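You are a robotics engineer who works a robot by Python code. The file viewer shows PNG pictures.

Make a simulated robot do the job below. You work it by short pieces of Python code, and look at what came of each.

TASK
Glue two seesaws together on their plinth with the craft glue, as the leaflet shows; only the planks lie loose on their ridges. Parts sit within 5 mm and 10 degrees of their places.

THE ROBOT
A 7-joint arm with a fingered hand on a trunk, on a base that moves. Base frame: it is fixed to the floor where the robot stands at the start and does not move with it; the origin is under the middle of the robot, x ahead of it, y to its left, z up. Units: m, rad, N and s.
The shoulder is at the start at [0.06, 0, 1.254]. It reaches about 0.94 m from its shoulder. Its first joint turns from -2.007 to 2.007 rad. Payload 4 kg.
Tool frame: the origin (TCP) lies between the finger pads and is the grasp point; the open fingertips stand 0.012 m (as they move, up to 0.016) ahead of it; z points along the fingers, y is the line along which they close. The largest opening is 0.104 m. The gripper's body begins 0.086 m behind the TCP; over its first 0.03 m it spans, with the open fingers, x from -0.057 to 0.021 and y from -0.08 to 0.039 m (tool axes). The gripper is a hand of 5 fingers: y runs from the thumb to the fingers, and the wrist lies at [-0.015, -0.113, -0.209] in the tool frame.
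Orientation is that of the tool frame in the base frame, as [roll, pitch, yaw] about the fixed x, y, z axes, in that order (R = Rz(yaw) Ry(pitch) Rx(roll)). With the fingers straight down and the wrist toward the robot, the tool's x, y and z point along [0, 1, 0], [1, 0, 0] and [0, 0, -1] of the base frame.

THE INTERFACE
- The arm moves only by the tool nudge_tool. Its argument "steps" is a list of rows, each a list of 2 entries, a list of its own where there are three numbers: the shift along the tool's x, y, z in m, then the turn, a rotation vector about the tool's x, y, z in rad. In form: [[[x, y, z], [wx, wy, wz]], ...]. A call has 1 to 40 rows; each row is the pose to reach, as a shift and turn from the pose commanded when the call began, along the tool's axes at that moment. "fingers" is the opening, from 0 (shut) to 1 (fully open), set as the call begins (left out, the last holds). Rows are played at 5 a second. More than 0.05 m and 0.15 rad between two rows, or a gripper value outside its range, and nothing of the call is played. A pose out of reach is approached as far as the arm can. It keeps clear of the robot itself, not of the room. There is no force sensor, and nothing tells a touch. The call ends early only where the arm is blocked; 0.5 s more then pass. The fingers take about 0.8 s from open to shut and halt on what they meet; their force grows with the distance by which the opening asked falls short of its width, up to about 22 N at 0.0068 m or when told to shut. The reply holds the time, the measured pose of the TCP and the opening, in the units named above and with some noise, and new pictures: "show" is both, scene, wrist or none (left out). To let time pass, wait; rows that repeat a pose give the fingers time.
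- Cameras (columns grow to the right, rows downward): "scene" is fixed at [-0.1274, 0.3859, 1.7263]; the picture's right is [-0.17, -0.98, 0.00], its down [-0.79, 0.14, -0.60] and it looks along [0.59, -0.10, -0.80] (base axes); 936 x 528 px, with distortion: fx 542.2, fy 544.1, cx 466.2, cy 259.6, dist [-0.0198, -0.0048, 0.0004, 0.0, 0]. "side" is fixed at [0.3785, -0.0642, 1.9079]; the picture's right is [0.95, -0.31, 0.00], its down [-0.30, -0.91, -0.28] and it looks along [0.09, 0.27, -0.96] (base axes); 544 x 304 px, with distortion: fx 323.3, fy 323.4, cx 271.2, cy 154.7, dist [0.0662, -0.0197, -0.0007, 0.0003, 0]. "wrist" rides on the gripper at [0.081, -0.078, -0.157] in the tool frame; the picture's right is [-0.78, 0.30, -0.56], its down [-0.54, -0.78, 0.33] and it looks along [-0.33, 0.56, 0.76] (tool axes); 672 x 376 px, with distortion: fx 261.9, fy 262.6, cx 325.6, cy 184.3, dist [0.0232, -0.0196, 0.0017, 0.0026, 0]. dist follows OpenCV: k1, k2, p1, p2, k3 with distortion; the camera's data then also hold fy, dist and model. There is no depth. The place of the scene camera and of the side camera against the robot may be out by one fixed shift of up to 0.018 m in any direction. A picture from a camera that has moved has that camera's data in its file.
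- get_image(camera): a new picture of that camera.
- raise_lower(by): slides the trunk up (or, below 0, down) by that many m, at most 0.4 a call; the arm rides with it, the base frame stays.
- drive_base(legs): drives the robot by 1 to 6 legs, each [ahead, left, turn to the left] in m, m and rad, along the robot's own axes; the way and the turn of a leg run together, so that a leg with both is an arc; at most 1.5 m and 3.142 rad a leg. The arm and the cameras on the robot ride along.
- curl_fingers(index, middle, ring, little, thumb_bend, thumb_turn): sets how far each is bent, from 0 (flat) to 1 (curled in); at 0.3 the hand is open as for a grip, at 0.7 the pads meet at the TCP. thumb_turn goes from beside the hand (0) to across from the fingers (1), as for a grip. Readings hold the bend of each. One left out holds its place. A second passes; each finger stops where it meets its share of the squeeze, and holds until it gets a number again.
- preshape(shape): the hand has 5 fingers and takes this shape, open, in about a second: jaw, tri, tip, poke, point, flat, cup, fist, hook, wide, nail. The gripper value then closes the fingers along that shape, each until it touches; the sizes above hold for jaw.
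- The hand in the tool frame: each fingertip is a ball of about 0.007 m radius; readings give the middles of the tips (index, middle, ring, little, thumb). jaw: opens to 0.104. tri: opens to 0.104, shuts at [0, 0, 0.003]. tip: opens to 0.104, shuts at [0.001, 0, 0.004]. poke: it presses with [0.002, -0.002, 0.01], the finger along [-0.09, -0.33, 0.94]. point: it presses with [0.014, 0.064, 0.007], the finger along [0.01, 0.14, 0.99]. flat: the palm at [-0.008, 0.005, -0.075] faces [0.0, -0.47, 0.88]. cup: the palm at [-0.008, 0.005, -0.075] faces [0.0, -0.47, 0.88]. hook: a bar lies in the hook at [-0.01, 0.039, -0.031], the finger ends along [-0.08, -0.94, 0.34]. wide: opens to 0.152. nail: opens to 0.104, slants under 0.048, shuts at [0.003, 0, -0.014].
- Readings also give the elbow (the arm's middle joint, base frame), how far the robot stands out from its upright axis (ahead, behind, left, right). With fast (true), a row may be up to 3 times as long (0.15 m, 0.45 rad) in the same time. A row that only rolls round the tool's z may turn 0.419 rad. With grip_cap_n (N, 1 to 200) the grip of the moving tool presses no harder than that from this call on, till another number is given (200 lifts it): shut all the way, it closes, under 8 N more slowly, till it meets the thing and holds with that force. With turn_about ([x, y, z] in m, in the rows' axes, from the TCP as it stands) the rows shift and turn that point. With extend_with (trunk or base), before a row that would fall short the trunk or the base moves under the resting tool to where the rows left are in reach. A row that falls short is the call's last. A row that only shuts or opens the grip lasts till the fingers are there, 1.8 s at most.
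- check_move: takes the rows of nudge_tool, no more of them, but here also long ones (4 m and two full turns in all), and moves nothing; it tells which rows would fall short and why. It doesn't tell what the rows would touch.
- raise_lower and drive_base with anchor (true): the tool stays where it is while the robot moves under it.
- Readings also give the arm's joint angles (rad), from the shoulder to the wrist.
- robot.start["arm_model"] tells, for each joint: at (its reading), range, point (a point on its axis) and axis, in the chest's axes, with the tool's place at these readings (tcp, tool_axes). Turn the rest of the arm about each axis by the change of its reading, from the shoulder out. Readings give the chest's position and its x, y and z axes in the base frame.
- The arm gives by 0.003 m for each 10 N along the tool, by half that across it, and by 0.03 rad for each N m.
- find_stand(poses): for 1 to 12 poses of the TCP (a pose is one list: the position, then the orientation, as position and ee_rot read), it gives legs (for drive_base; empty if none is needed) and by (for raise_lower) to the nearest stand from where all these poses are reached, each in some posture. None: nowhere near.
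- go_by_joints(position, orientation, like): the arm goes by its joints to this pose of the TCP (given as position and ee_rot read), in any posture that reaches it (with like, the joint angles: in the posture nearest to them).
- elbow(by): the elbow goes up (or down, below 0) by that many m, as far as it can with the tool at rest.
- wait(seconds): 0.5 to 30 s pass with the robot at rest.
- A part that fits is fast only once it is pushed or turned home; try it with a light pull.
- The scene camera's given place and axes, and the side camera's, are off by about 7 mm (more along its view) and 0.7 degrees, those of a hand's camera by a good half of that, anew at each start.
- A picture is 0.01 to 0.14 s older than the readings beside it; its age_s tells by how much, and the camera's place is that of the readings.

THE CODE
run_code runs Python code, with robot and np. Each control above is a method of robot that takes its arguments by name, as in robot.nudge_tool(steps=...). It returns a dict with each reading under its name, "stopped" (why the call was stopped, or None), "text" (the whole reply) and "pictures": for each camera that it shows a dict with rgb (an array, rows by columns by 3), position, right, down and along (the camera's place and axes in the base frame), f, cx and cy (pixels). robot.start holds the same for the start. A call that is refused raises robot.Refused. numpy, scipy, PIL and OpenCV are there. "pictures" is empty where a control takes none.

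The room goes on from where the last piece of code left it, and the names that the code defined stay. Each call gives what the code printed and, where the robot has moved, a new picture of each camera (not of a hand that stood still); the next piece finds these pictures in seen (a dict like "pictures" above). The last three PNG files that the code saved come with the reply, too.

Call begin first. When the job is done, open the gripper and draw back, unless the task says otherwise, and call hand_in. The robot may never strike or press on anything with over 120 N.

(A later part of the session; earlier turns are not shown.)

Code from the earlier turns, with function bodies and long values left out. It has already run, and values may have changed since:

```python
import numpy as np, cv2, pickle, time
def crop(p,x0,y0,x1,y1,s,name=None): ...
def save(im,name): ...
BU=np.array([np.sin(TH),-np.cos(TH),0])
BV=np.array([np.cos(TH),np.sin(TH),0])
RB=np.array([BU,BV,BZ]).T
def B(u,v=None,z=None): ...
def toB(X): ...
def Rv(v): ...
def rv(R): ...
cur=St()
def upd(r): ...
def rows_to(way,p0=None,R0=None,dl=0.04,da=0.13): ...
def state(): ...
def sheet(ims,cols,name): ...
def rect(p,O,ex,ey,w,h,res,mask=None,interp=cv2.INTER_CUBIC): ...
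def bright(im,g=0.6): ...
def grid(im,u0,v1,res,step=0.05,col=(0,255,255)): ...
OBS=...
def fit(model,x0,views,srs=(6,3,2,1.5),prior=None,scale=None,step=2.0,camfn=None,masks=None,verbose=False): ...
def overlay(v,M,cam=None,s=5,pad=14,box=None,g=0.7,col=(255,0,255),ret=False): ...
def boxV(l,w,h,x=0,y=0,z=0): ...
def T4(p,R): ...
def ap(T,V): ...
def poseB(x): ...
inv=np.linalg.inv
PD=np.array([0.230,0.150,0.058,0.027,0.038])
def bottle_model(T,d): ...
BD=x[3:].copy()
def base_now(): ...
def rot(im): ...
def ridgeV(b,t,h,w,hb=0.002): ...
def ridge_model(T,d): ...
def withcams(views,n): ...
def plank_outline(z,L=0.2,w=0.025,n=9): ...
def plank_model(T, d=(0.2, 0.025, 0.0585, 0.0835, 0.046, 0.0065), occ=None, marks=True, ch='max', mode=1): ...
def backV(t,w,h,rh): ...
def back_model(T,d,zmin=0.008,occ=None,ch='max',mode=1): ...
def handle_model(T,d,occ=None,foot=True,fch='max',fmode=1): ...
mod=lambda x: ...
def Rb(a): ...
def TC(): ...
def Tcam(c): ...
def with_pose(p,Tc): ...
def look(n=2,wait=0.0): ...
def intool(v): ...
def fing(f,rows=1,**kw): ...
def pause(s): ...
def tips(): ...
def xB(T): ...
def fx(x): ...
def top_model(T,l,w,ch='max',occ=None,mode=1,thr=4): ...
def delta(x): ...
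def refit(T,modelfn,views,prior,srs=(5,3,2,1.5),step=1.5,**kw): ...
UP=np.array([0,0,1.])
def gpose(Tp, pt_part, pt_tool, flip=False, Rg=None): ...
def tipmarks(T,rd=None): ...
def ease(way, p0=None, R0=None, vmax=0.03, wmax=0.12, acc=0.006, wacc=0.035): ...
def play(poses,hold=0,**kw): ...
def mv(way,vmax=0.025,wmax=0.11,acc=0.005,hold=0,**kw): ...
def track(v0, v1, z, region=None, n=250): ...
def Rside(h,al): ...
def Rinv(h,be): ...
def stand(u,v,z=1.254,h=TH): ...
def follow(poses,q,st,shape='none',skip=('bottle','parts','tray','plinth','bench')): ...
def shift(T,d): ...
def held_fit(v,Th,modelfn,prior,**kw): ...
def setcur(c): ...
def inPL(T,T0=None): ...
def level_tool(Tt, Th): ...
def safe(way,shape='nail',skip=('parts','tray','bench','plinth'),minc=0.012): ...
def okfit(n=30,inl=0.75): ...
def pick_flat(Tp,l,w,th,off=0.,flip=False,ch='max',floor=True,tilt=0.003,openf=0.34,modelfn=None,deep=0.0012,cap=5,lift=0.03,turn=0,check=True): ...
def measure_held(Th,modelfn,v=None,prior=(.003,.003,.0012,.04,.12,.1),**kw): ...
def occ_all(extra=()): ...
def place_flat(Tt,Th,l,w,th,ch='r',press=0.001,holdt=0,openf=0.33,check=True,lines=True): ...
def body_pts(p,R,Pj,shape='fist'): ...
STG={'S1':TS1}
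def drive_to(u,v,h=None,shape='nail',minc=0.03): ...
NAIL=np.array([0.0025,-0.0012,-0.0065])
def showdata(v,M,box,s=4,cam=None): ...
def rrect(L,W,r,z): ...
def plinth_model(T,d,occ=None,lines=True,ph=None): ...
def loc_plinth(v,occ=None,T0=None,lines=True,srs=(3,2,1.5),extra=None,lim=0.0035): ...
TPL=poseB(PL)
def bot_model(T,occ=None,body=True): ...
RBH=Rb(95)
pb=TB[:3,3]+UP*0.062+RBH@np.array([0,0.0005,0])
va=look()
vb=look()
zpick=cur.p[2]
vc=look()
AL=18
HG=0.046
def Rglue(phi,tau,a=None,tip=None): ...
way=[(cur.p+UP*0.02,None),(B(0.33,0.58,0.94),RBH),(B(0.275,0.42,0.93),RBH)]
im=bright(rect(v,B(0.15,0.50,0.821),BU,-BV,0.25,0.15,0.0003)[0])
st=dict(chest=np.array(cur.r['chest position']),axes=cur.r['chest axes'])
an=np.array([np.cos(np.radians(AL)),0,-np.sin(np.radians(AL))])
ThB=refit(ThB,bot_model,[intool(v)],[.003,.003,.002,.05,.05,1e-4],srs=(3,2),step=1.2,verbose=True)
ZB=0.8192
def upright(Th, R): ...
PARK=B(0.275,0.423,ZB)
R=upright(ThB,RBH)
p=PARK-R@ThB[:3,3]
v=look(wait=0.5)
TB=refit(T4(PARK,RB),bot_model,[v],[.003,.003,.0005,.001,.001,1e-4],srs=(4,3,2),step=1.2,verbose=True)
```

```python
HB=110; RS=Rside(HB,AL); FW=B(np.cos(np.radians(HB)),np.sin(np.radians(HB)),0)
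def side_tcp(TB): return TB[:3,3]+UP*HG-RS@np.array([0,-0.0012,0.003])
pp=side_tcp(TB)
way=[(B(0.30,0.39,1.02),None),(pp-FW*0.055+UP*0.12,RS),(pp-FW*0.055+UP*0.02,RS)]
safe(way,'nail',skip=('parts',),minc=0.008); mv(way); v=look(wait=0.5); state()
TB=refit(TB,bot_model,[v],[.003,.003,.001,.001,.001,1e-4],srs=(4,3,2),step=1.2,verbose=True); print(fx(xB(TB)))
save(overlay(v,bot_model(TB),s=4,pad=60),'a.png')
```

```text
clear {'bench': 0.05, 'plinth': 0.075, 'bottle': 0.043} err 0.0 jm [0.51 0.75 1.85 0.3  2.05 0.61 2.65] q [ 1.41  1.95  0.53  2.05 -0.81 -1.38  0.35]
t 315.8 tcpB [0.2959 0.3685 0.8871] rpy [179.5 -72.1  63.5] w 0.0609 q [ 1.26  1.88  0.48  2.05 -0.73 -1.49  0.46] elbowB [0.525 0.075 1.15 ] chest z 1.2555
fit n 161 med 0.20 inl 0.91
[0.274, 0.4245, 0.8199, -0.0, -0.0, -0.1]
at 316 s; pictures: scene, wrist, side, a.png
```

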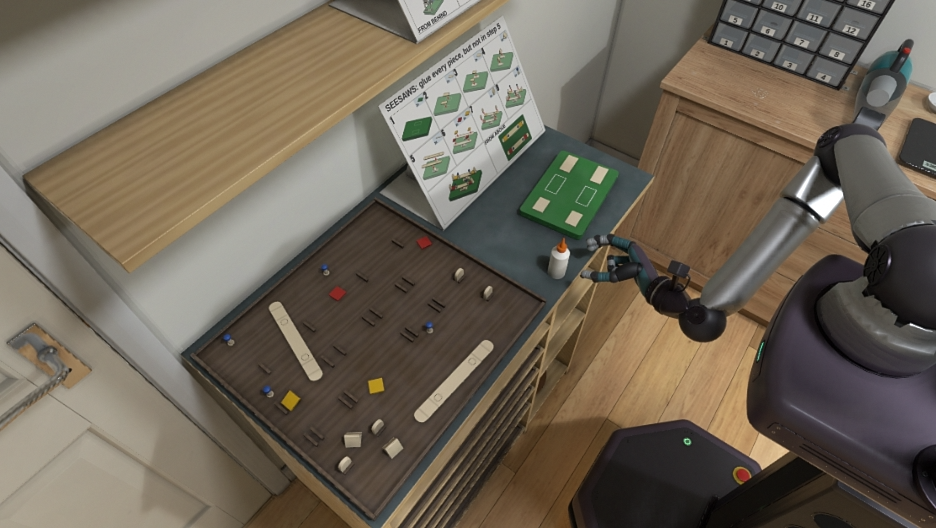

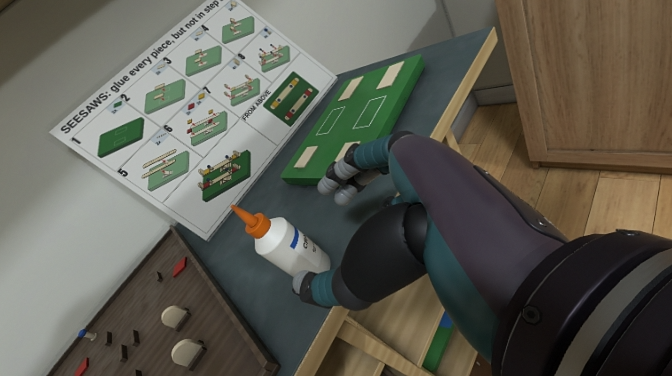

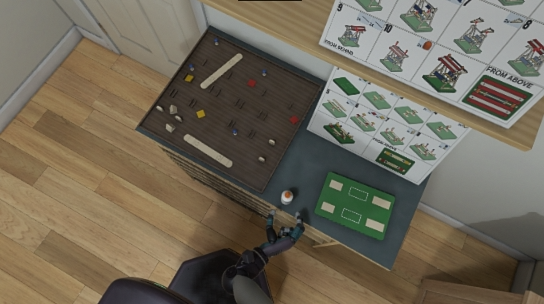

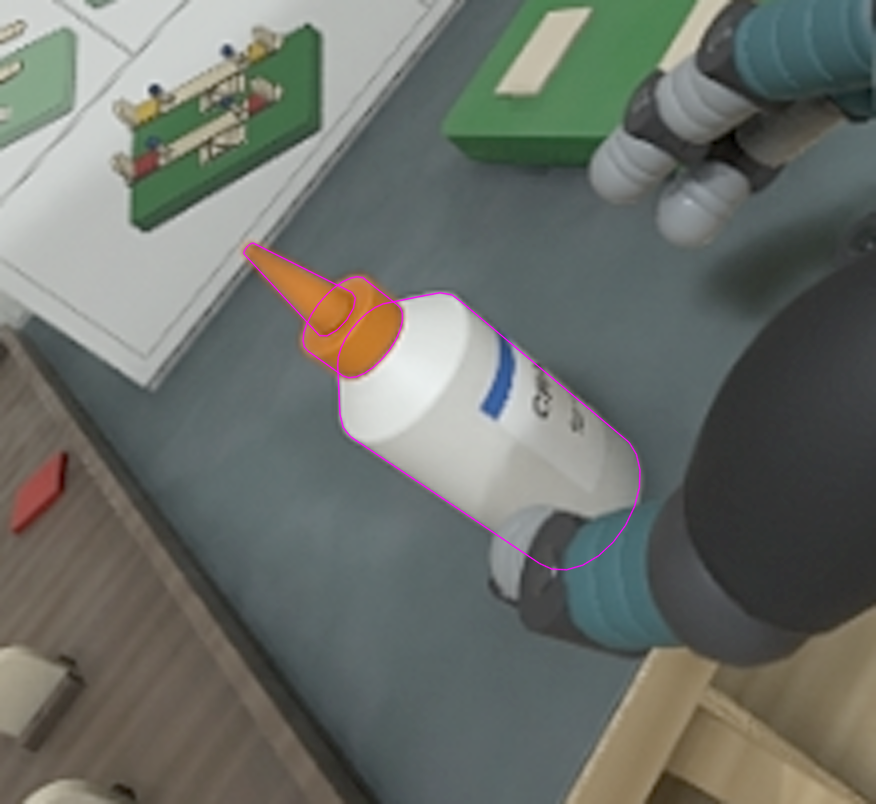

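```python
TB=poseB([0.2743,0.4225,ZB,0]); pp=side_tcp(TB)
mv([(pp-FW*0.04+UP*0.002,RS,0.012),(pp,RS,0.008)]); va=look(); print(cur.dev)
T1=refit(TB,bot_model,[va],[.001,.001,.001,.001,.001,1e-4],srs=(3,2),step=1.2,verbose=True); print(fx(xB(T1)))
fing(0,grip_cap_n=4); print(cur.w,cur.r['fingertips']); vb=look()
Tg=T4(cur.p,cur.R)
mv([(cur.p+UP*0.04,None,0.008)]); vc=look(wait=0.5); print(cur.w)
def held_bottle(Th,v,pr=(.002,.002,.002,.06,.06,1e-4)):
    Th=refit(Th,bot_model,[intool(v)],list(pr),srs=(4,3,2),step=1.2); a=Th[:3,2]
    print('bottle tip',np.round(ap(Th,[[0,0,BD[6]]])[0]*1000,1),'mid',np.round(ap(Th,[[0,0,HG]])[0]*1000,1),'ang',np.round(np.degrees([np.arctan2(-a[2],a[0]),np.arcsin(a[1])]),1),fit.n,round(fit.inl,2)); return Th
ThB=inv(Tg)@T1; held_bottle(ThB,va); held_bottle(ThB,vb); ThB=held_bottle(ThB,vc)
sheet([bright(crop(x,220,130,400,320,3.5)) for x in(va,vb)]+[overlay(intool(vc),bot_model(ThB),box=(220,130,400,320),s=3.5)],3,'a.png')
```

```text
[ 0.0001  0.002  -0.0007]
fit n 167 med 0.15 inl 0.89
[0.2746, 0.4236, 0.8202, 0.0, -0.0, -0.0]
0.0269 [[0.009, 0.0208, 0.005], [-0.0084, 0.0206, 0.0034], [-0.025, -0.0069, -0.0609], [-0.0364, -0.0076, -0.0673], [0.0004, -0.026, 0.0033]]
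0.0294
bottle tip [ 63.8  -1.1 -16.8] mid [ 1.7 -1.2  3.4] ang [18.  0.] 169 0.89
bottle tip [ 63.7  -3.  -17.5] mid [ 1.7 -2.8  2.6] ang [18.  -0.1] 117 0.93
bottle tip [ 63.4  -3.  -18.2] mid [ 1.4 -3.   2.1] ang [18.1  0.1] 116 0.78
at 322 s; pictures: scene, wrist, side, a.png
```

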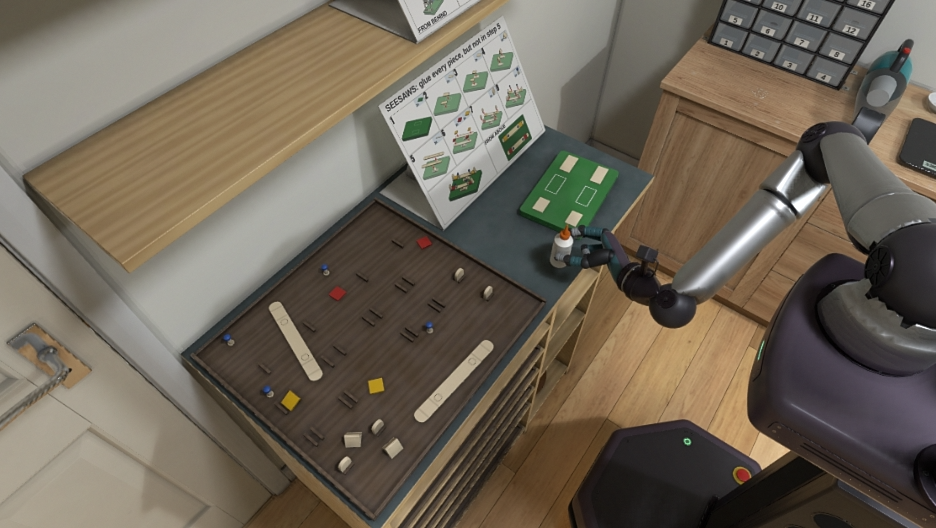

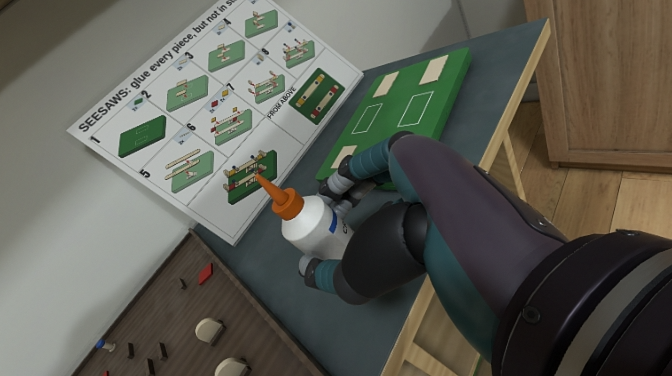

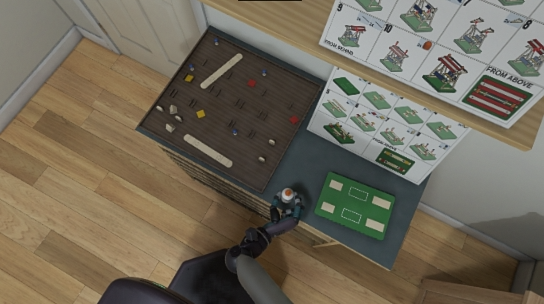

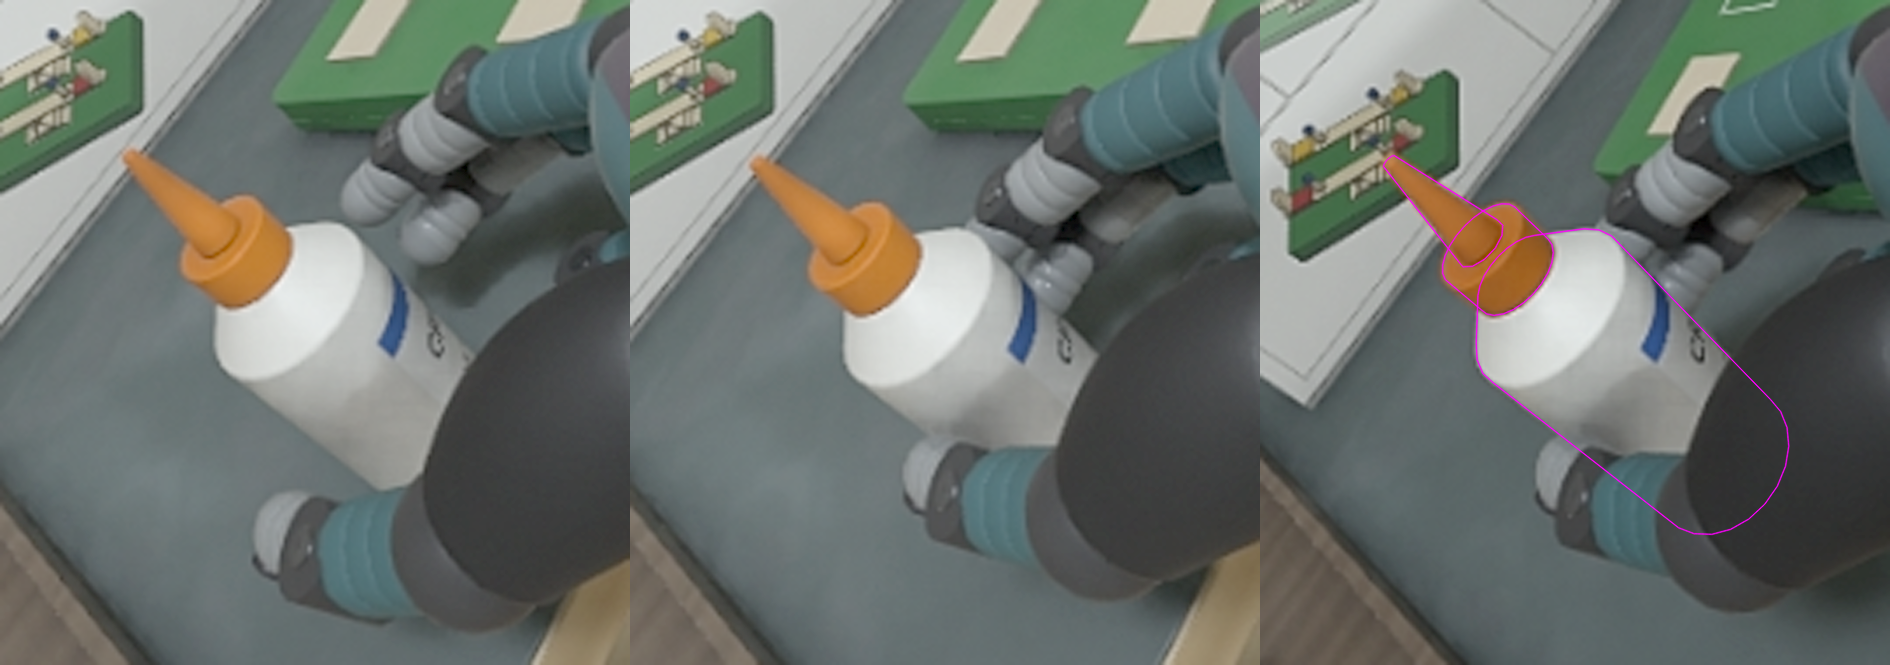

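```python
def Rmid(Ra,Rb_):
    w=rv(Ra.T@Rb_); n=np.linalg.norm(w); c=[Ra@Rv(w/2),Ra@Rv(w/2*(1-2*np.pi/n))]
    return min(c,key=lambda R:R[2,2])
def tip_of(Th): return ap(Th,[[0,0,BD[6]]])[0]
RG=Rglue(-110,40,ThB[:3,2]); RM=Rmid(RS,RG); print(toB(RM.T))
spot=ap(TPL,[[0.0,-0.038,0]])[0]
pg=spot-RG@tip_of(ThB)
way=[(cur.p+UP*0.05,None),(B(0.40,0.47,0.97),RM),(pg+UP*0.06,RG),(pg+UP*0.03,RG,0.012)]
safe(way,'nail',skip=('parts','bottle'),minc=0.015); t0=cur.t; mv(way,wmax=0.13); print(cur.t-t0); v=look(wait=1.0); state()
ThB=held_bottle(ThB,v)
def bot_occ(v,Th): return [m['V'] for m in bot_model(v['T']@Th)]
c=loc_plinth(v,occ=bot_occ(v,ThB)); print(loc_plinth.d,fit.n,fit.inl); print('tip',np.round(ap(inv(TPL)@c['T'],[tip_of(ThB)])[0]*1000,1))
save(overlay(c,plinth_model(TPL,PD)+bot_model(c['T']@ThB),box=(120,0,420,376),s=3),'a.png')
```

```text
[[-0.9811  0.1464 -0.1262]
 [ 0.0504  0.8241  0.5642]
 [ 0.1866  0.5472 -0.8159]]
clear {'bench': 0.066, 'plinth': 0.059} err 0.0001 jm [0.76 0.86 1.84 0.52 2.3  0.55 1.48] q [ 0.4   1.24 -0.12  1.71 -0.26 -0.95 -1.53]
7.5
t 330.6 tcpB [0.4934 0.5134 0.9206] rpy [-128.2   63.4 -134.9] w 0.0287 q [ 0.41  1.23 -0.12  1.71 -0.28 -0.96 -1.51] elbowB [0.341 0.275 1.373] chest z 1.2571
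bottle tip [ 62.1  -5.9 -23.5] mid [ 1.9 -3.9  1.6] ang [22.6 -1.7] 109 0.83
[-0.0011  0.0003  0.0005] 457 1.0
tip [ -4.7 -41.6  32.6]
at 331 s; pictures: scene, wrist, side, a.png
```

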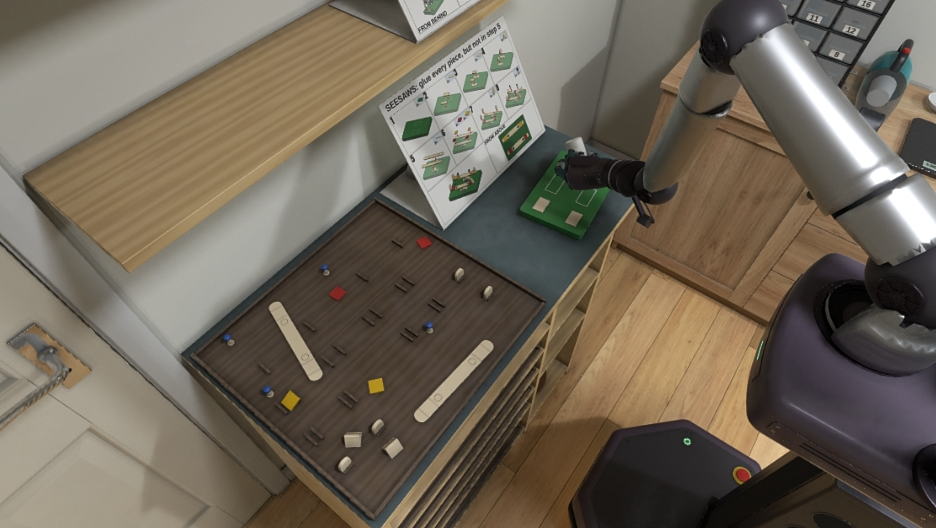

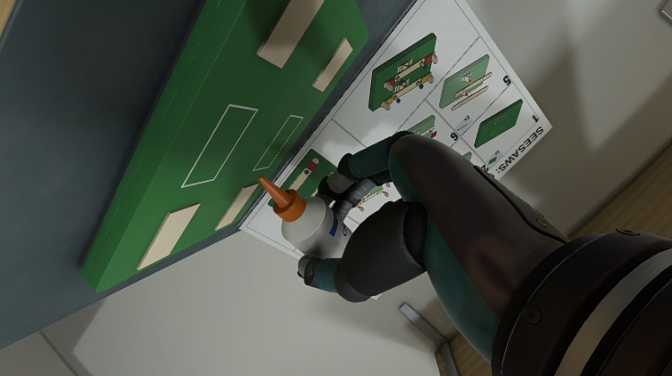

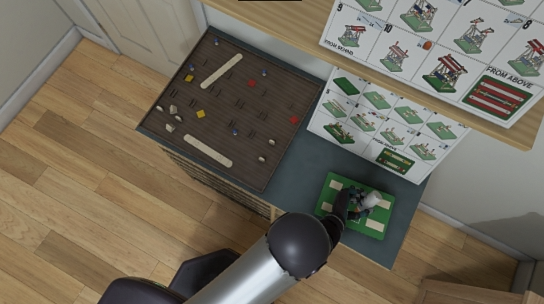

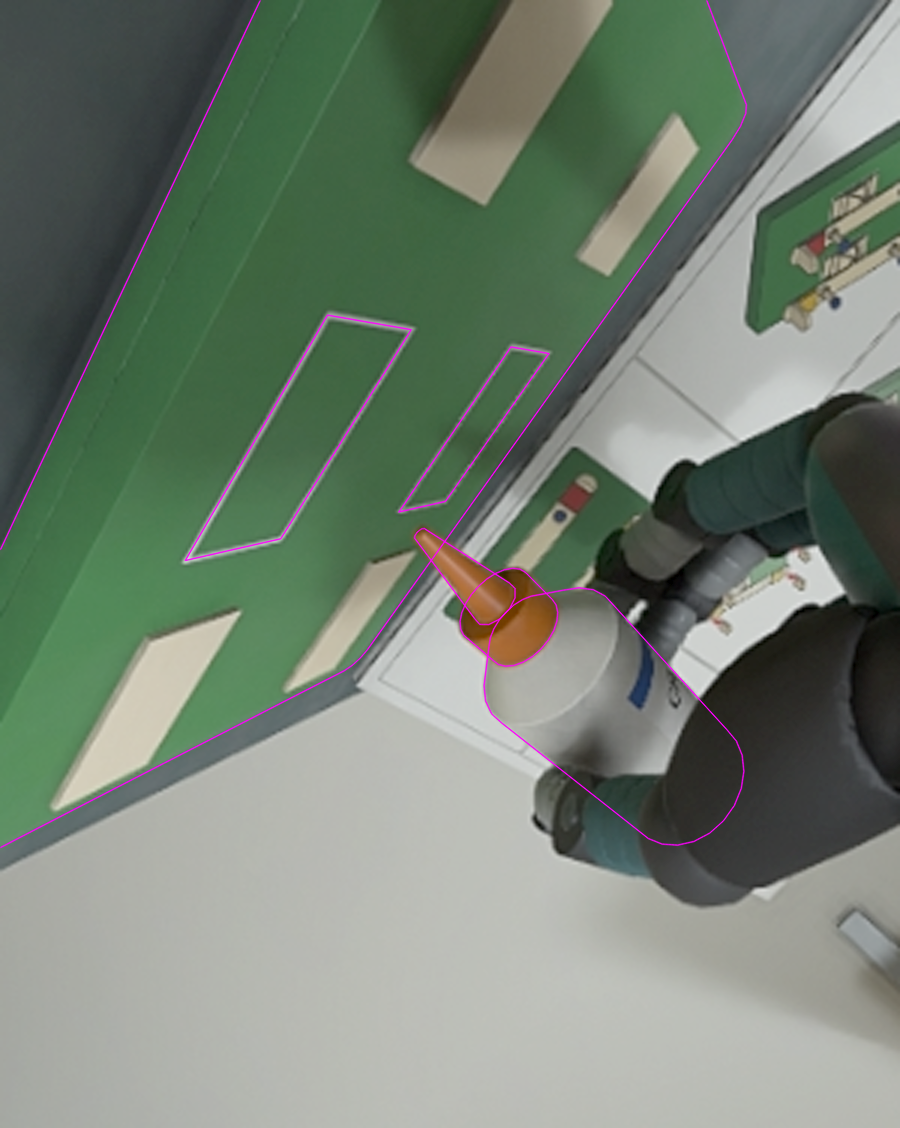

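```python
def squeeze(N,rows=1):
    p,R=cur.p,cur.R; t0=cur.t
    upd(robot.nudge_tool(steps=[[[0,0,0],[0,0,0]]]*rows,grip_cap_n=N)); w=cur.w; t1=cur.t
    upd(robot.nudge_tool(steps=[[[0,0,0],[0,0,0]]],grip_cap_n=4)); cur.p,cur.R=p,R
    print('squeeze',N,'dur %.1f %.1f'%(t1-t0,cur.t-t1),'w',w,cur.w)
def tip_to(spot,hgt,R,vm=0.008):
    mv([(spot+UP*hgt-R@tip_of(ThB),R,vm)])
def glook(show=True):
    global ThB
    v=look(); ThB=held_bottle(ThB,v); c=loc_plinth(v,occ=occ_all(bot_occ(v,ThB))); setcur(c)
    if show: print('   tip in plinth',np.round(ap(inv(TPL)@c['T'],[tip_of(ThB)])[0]*1000,1),'tilt %.0f'%np.degrees(np.arccos(-(c['T']@ThB)[2,2])),'t',cur.t)
    return c
setcur(c); spot=ap(TPL,[[-0.012,-0.038,0]])[0]
tip_to(spot,0.012,RG); glook(); tip_to(spot,0.004,RG,0.004); G=[glook()]
for N in(7,10):
    squeeze(N); G.append(glook())
sheet([bright(crop(x,215,130,315,230,6),0.8) for x in G],3,'a.png')
```

```text
bottle tip [ 61.6  -5.3 -22.3] mid [ 1.5 -3.4  2.8] ang [22.7 -1.7] 111 0.9
   tip in plinth [-10.8 -37.6  11.9] tilt 45 t 331.8
bottle tip [ 61.7  -5.3 -22.3] mid [ 1.5 -3.5  2.7] ang [22.6 -1.6] 111 0.89
   tip in plinth [-12.3 -37.5   4.2] tilt 45 t 332.7
squeeze 7 dur 0.7 0.8 w 0.0299 0.0285
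bottle tip [ 62.8  -3.2 -19. ] mid [ 1.4 -2.7  3.1] ang [19.7 -0.4] 109 0.86
   tip in plinth [-10.4 -34.7   1.6] tilt 42 t 334.2
squeeze 10 dur 0.7 0.8 w 0.0273 0.0288
bottle tip [ 62.3  -4.7 -21.4] mid [ 1.5 -2.9  2.2] ang [21.2 -1.6] 107 0.9
   tip in plinth [-11.5 -36.8   3.3] tilt 44 t 335.7
at 336 s; pictures: scene, wrist, side, a.png
```

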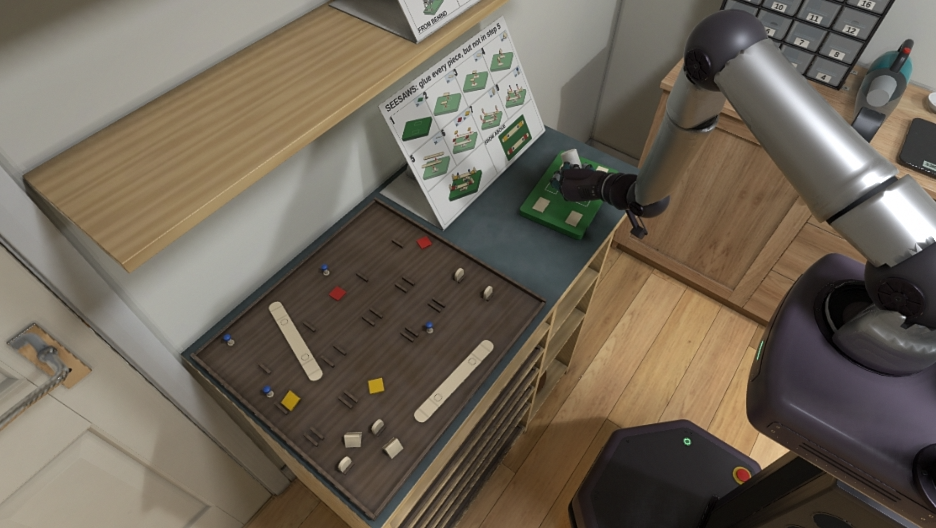

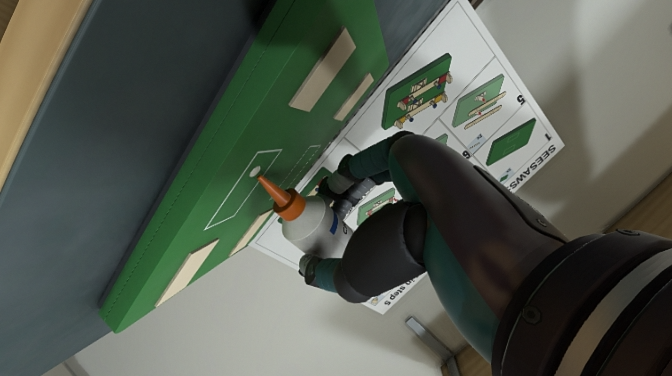

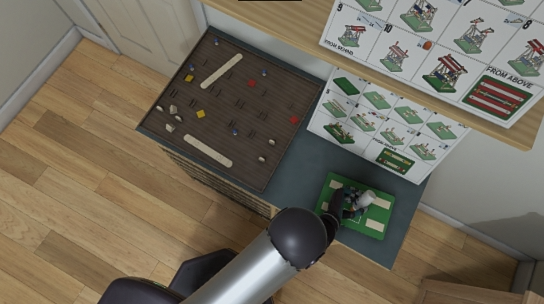

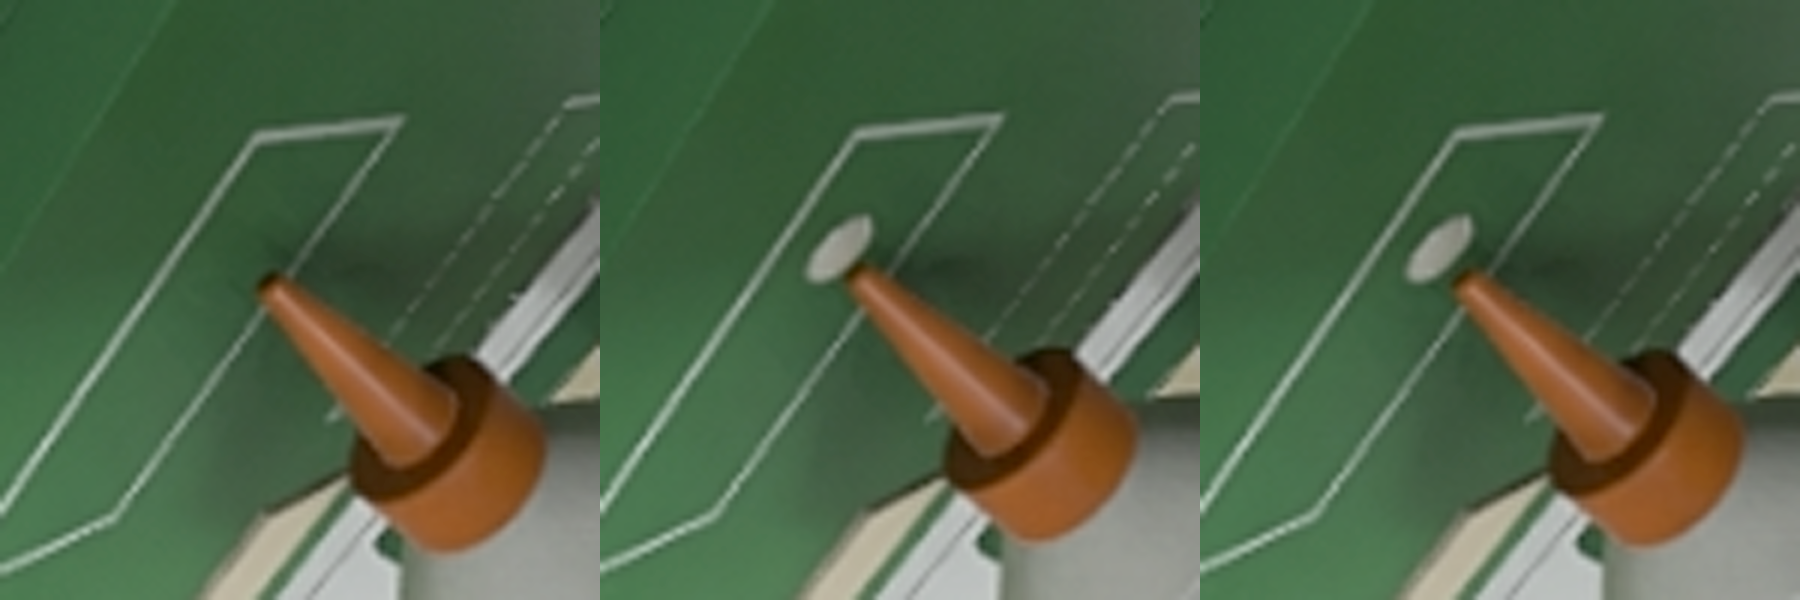

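```python
GLUE={'near1':333.5}
spot=ap(TPL,[[0.012,-0.038,0]])[0]
mv([(cur.p+UP*0.003,None,0.006),(spot+UP*0.0065-RG@tip_of(ThB),RG,0.01)]); G=[glook()]
squeeze(8); G.append(glook())
sheet([bright(crop(x,215,110,315,230,6),0.8) for x in G],2,'a.png')
```

```text
bottle tip [ 62.2  -4.8 -21.8] mid [ 1.6 -3.   2.2] ang [21.5 -1.5] 106 0.86
   tip in plinth [ 11.  -37.5   5.7] tilt 44 t 337.3
squeeze 8 dur 0.6 0.8 w 0.0295 0.0281
bottle tip [ 61.8  -4.4 -22.5] mid [ 1.6 -2.8  2.4] ang [22.4 -1.5] 106 0.89
   tip in plinth [ 10.2 -37.8   6.1] tilt 44 t 338.7
at 339 s; pictures: scene, wrist, side, a.png
```

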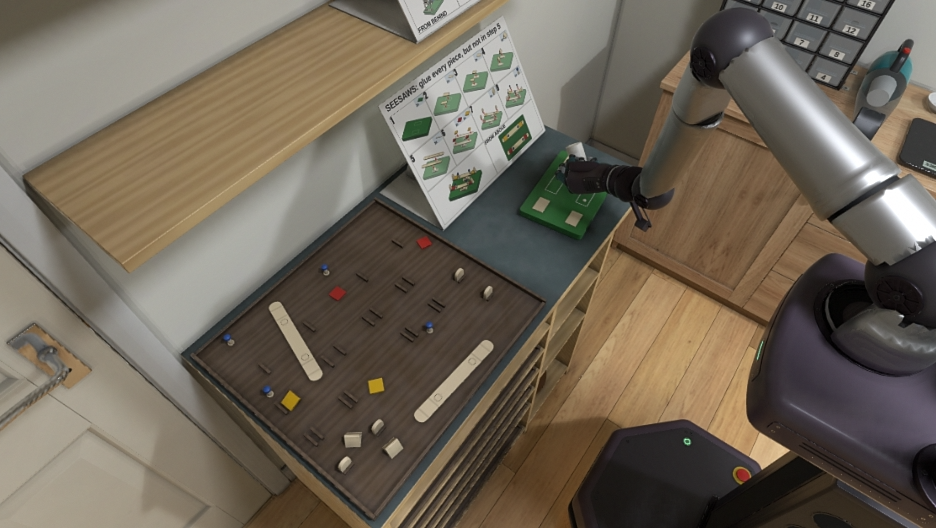

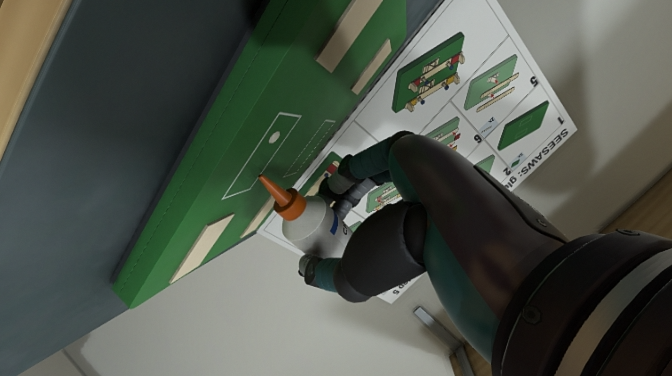

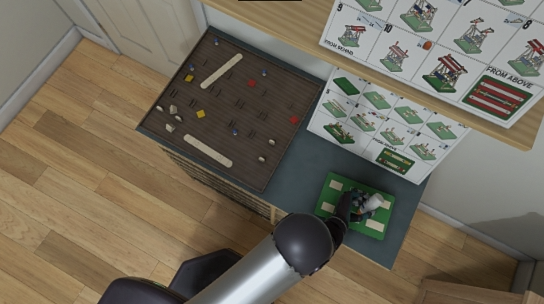

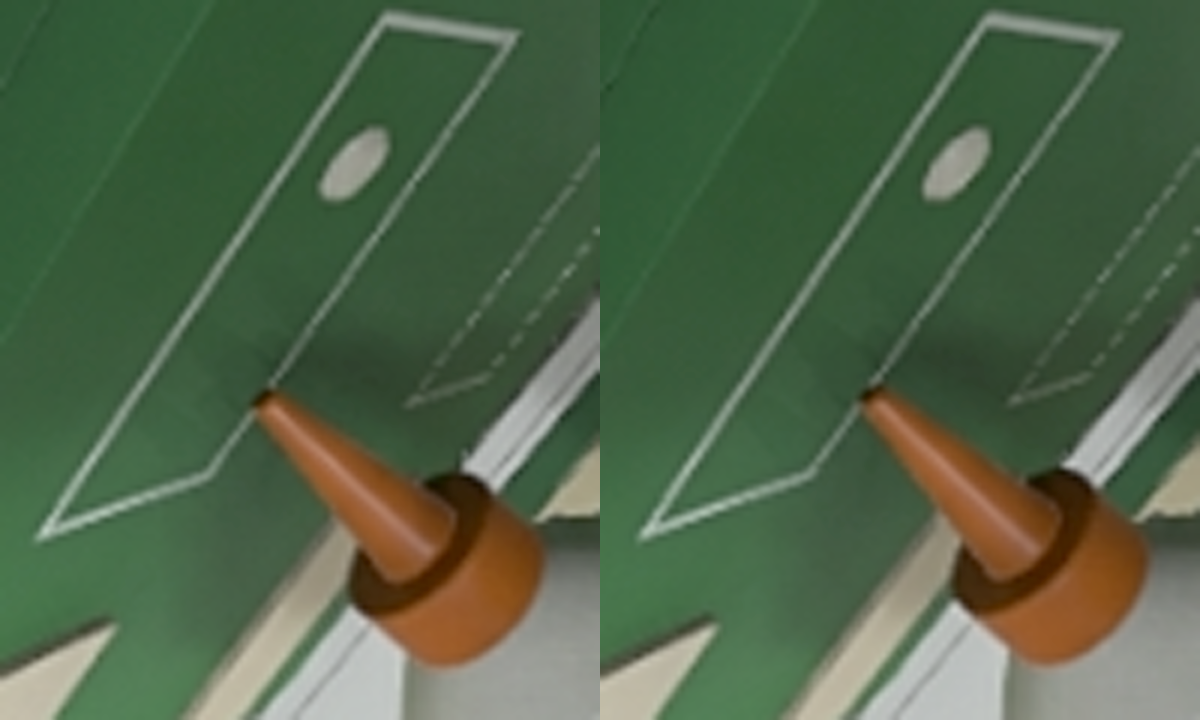

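```python
G=[]
for h in(0.0035,0.002,0.001):
    tip_to(spot,h,RG,0.004); pause(0.5); G.append(glook())
sheet([bright(crop(x,215,110,315,230,6),0.8) for x in G],3,'a.png')
```

```text
bottle tip [ 61.   -3.5 -23.8] mid [ 1.2 -2.9  2.3] ang [23.6 -0.5] 108 0.9
   tip in plinth [ 11.  -37.3   4.8] tilt 45 t 340.0
bottle tip [ 60.6  -5.1 -23.5] mid [ 0.7 -3.1  2.4] ang [23.3 -1.7] 105 0.87
   tip in plinth [ 13.3 -38.5   2.7] tilt 45 t 341.5
bottle tip [ 59.9  -5.2 -24. ] mid [ 0.6 -2.5  3.2] ang [24.7 -2.4] 101 0.87
   tip in plinth [ 11.3 -39.1   1.9] tilt 47 t 342.6
at 343 s; pictures: scene, wrist, side, a.png
```

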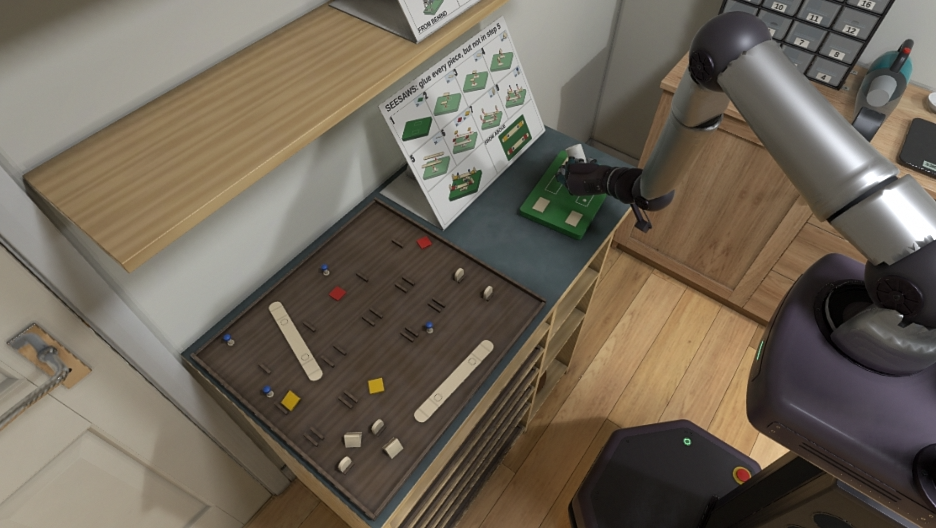

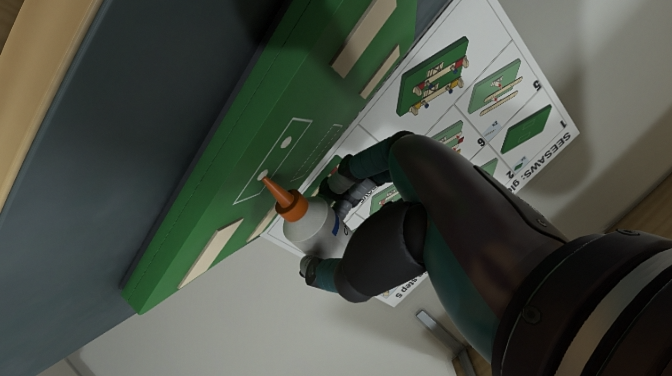

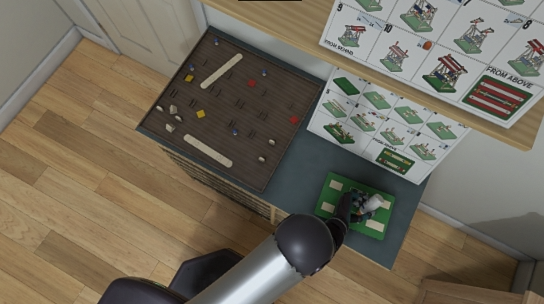

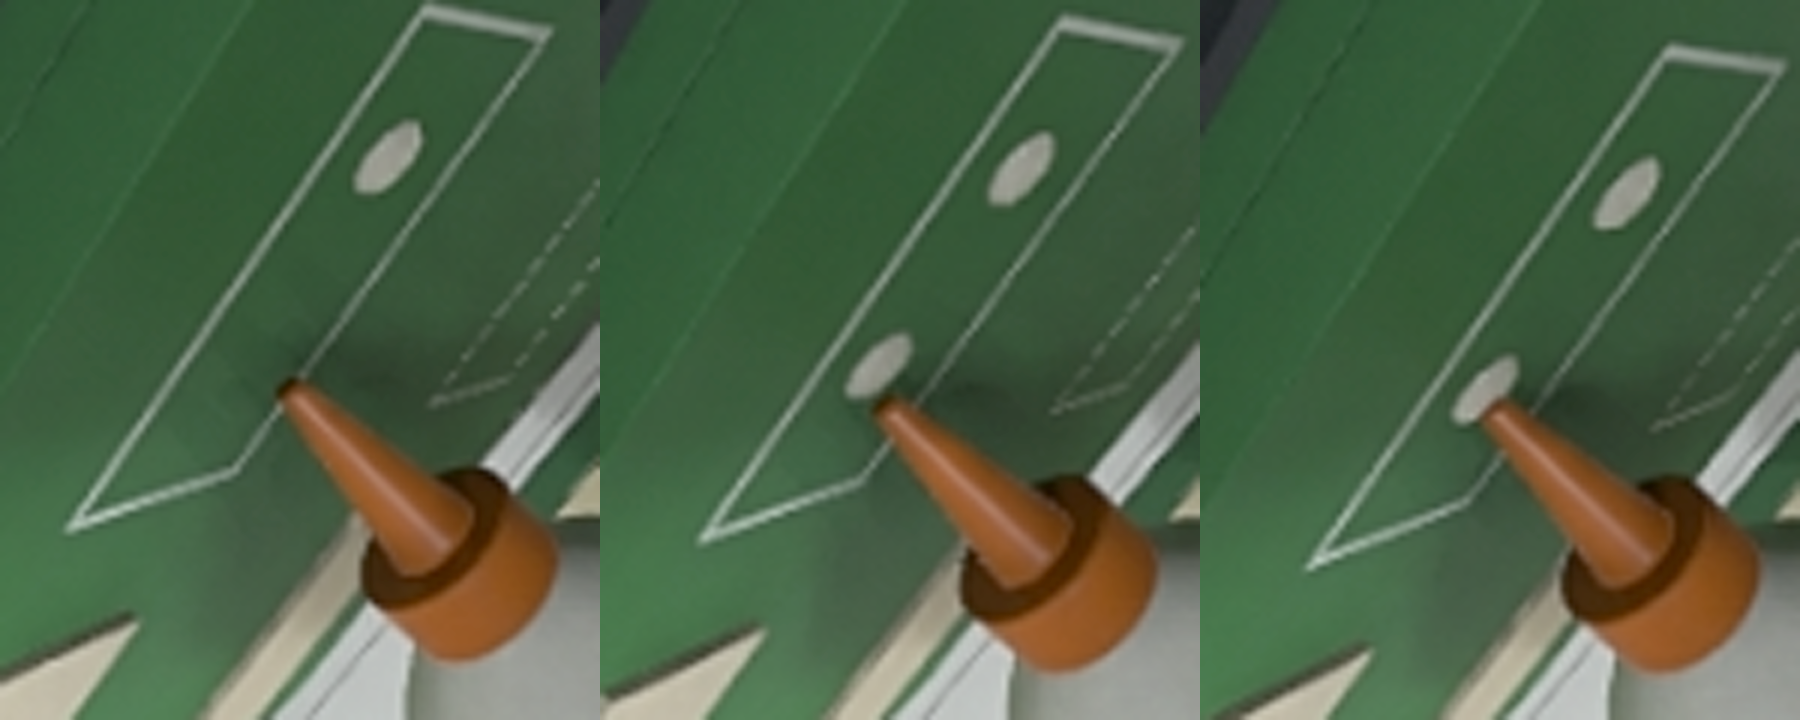

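```python
GLUE['near2']=341
spot=ap(TPL,[[0.0,0.038,0]])[0]
mv([(cur.p+UP*0.012,None,0.008),(spot+UP*0.012-RG@tip_of(ThB),RG)],grip_cap_n=7); glook()
tip_to(spot,0.0022,RG,0.005); pause(0.5); G=[glook()]; GLUE['far1']=cur.t
def park_bottle(via=None):
    global ThB,TB
    Rp=upright(ThB,RS); pp=PARK-Rp@ThB[:3,3]
    way=[(cur.p+UP*0.05,None),(B(0.40,0.47,0.98),Rmid(RS,cur.R)),(pp+UP*0.07,Rp),(pp+UP*0.025,Rp,0.012)]
    mv(way,wmax=0.14,vmax=0.03); v=look(); ThB=held_bottle(ThB,v); okfit(50,0.6)
    Rp=upright(ThB,RS); pp=PARK-Rp@ThB[:3,3]
    mv([(pp+UP*0.005,Rp,0.008),(pp-UP*0.001,Rp,0.004)],hold=1); v=look(); held_bottle(ThB,v)
    fing(0.58); mv([(cur.p-FW*0.055+UP*0.01,None,0.015)]); v=look()
    TB=refit(T4(PARK,RB),bot_model,[v],[.003,.003,.001,.03,.03,1e-4],srs=(5,3,2),step=1.2); print('parked',fx(xB(TB)),fit.n,round(fit.inl,2),'t',cur.t); okfit(60,0.6)
    return v
v=park_bottle()
sheet([bright(crop(G[0],150,110,315,230,5),0.8),overlay(v,bot_model(TB),s=4,pad=20)],2,'a.png')
```

```text
bottle tip [ 61.4  -4.7 -24. ] mid [ 1.6 -2.9  2.1] ang [23.6 -1.5] 106 0.77
   tip in plinth [ 0.4 38.6  9. ] tilt 45 t 345.0
bottle tip [ 61.4  -4.7 -24.1] mid [ 1.6 -3.1  1.7] ang [23.4 -1.4] 107 0.79
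   tip in plinth [ 1.1 37.7  3.5] tilt 45 t 346.2
bottle tip [ 60.8  -3.8 -26.1] mid [ 1.5 -3.2  0.9] ang [24.5 -0.5] 106 0.87
bottle tip [ 61.1  -4.  -26.1] mid [ 1.8 -3.1  0.9] ang [24.5 -0.8] 103 0.89
parked [0.275, 0.4244, 0.8197, 0.0, -0.8, 0.1] 192 0.91 t 359.2
at 359 s; pictures: scene, wrist, side, a.png
```

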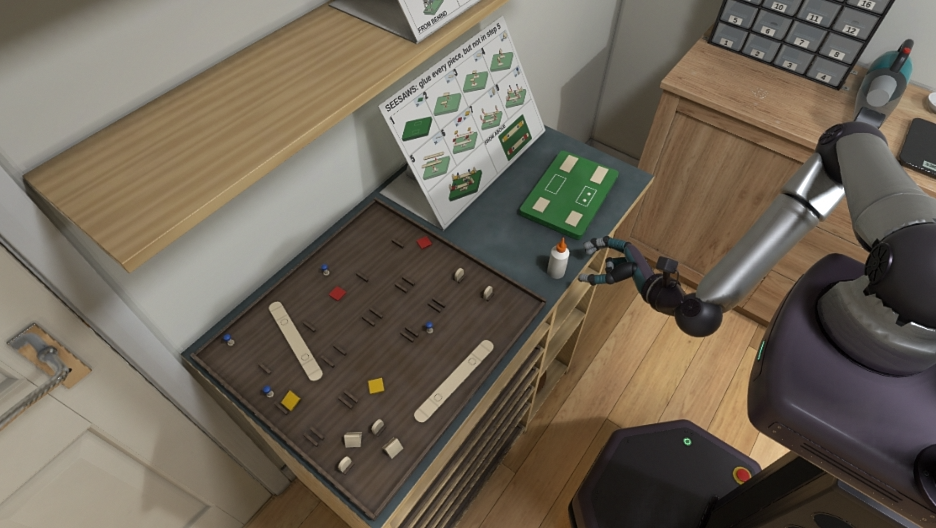

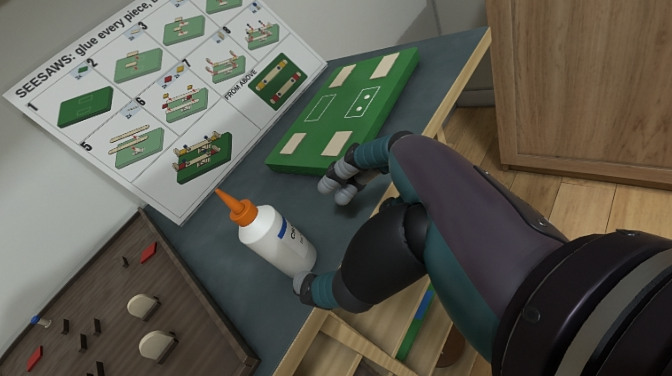

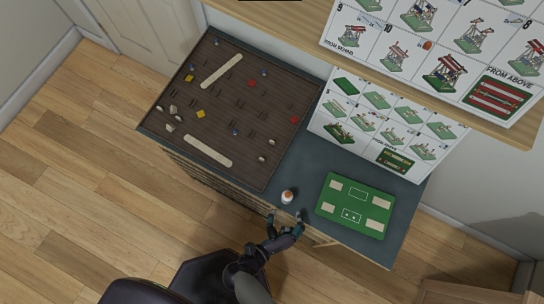

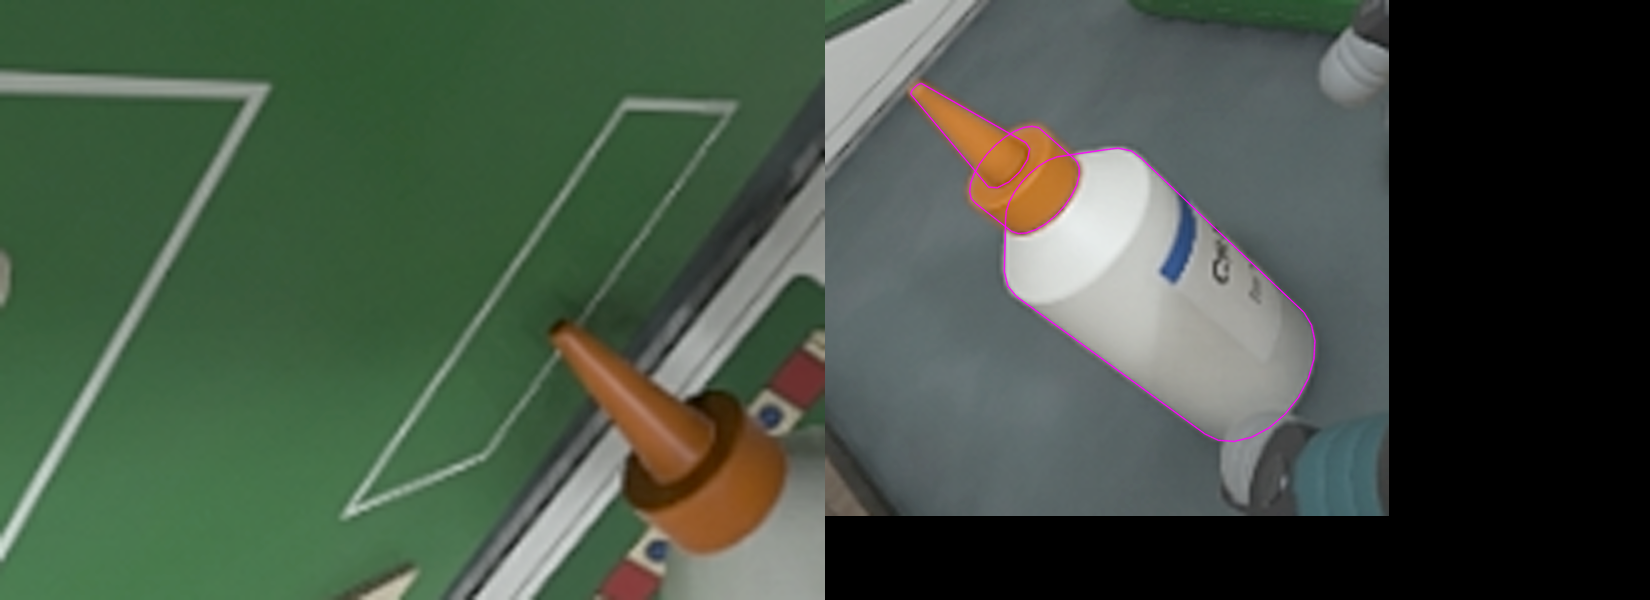

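```python
def from_side(to,R):
    way=[(cur.p+UP*0.09,None),(B(0.38,0.43,0.99),Rb(96)@Rv([0,0.3,0])),(to,R)]
    safe(way,'nail',skip=('parts',),minc=0.008); mv(way,wmax=0.14,vmax=0.03)
def press_top(Tt,hold=2.0,over=0.001,f=0.1):
    p,R=gpose(Tt,[0,0,0],NAIL)
    mv([(p+UP*0.008,R,0.01)],fingers=f); v=look(); c=loc_plinth(v,occ=occ_all([ap(Tt,boxV(0.06,0.03,-0.003))])); setcur(c)
    mv([(p-UP*over,R,0.004)]); pause(hold); mv([(cur.p+UP*0.035,None,0.01)])
from_side(STG['L1'][:3,3]+UP*0.09,Rb(96)); upd(robot.preshape(shape='nail')); print(cur.t)
Th,v=pick_flat(STG['L1'],0.056,0.025,0.002,ch='r',lift=0.02,check=False); print(cur.t)
Th=measure_held(Th,lambda T:top_model(T,0.056,0.025,ch='r',mode=0),v)
c=loc_plinth(v,occ=[ap(v['T']@Th,boxV(.06,.03,-0.003))])
save(bright(crop(v,150,120,400,330,4),0.8),'a.png')
```

```text
clear {'bench': 0.065, 'bottle': 0.04} err 0.0002 jm [0.47 0.89 1.36 0.36 1.63 0.56 2.61] q [ 1.37  1.56  1.21  1.28 -1.23  0.6  -0.35]
367.5
hover [0.5598, 0.4809, 0.8446, 7.8, 0.2, 0.1] 104 0.14
low [-0.9  1.6 -5.9] 0.0354
w 0.0221 0.0197 [[3.3, 17.9, -14.2], [2.6, -18.4, -15.6]]
373.6
held [ 2.1 -2.  -8.9] [ 2.1  0.5 -1. ] 73 0.06 0.96
at 374 s; pictures: scene, wrist, side, a.png
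```

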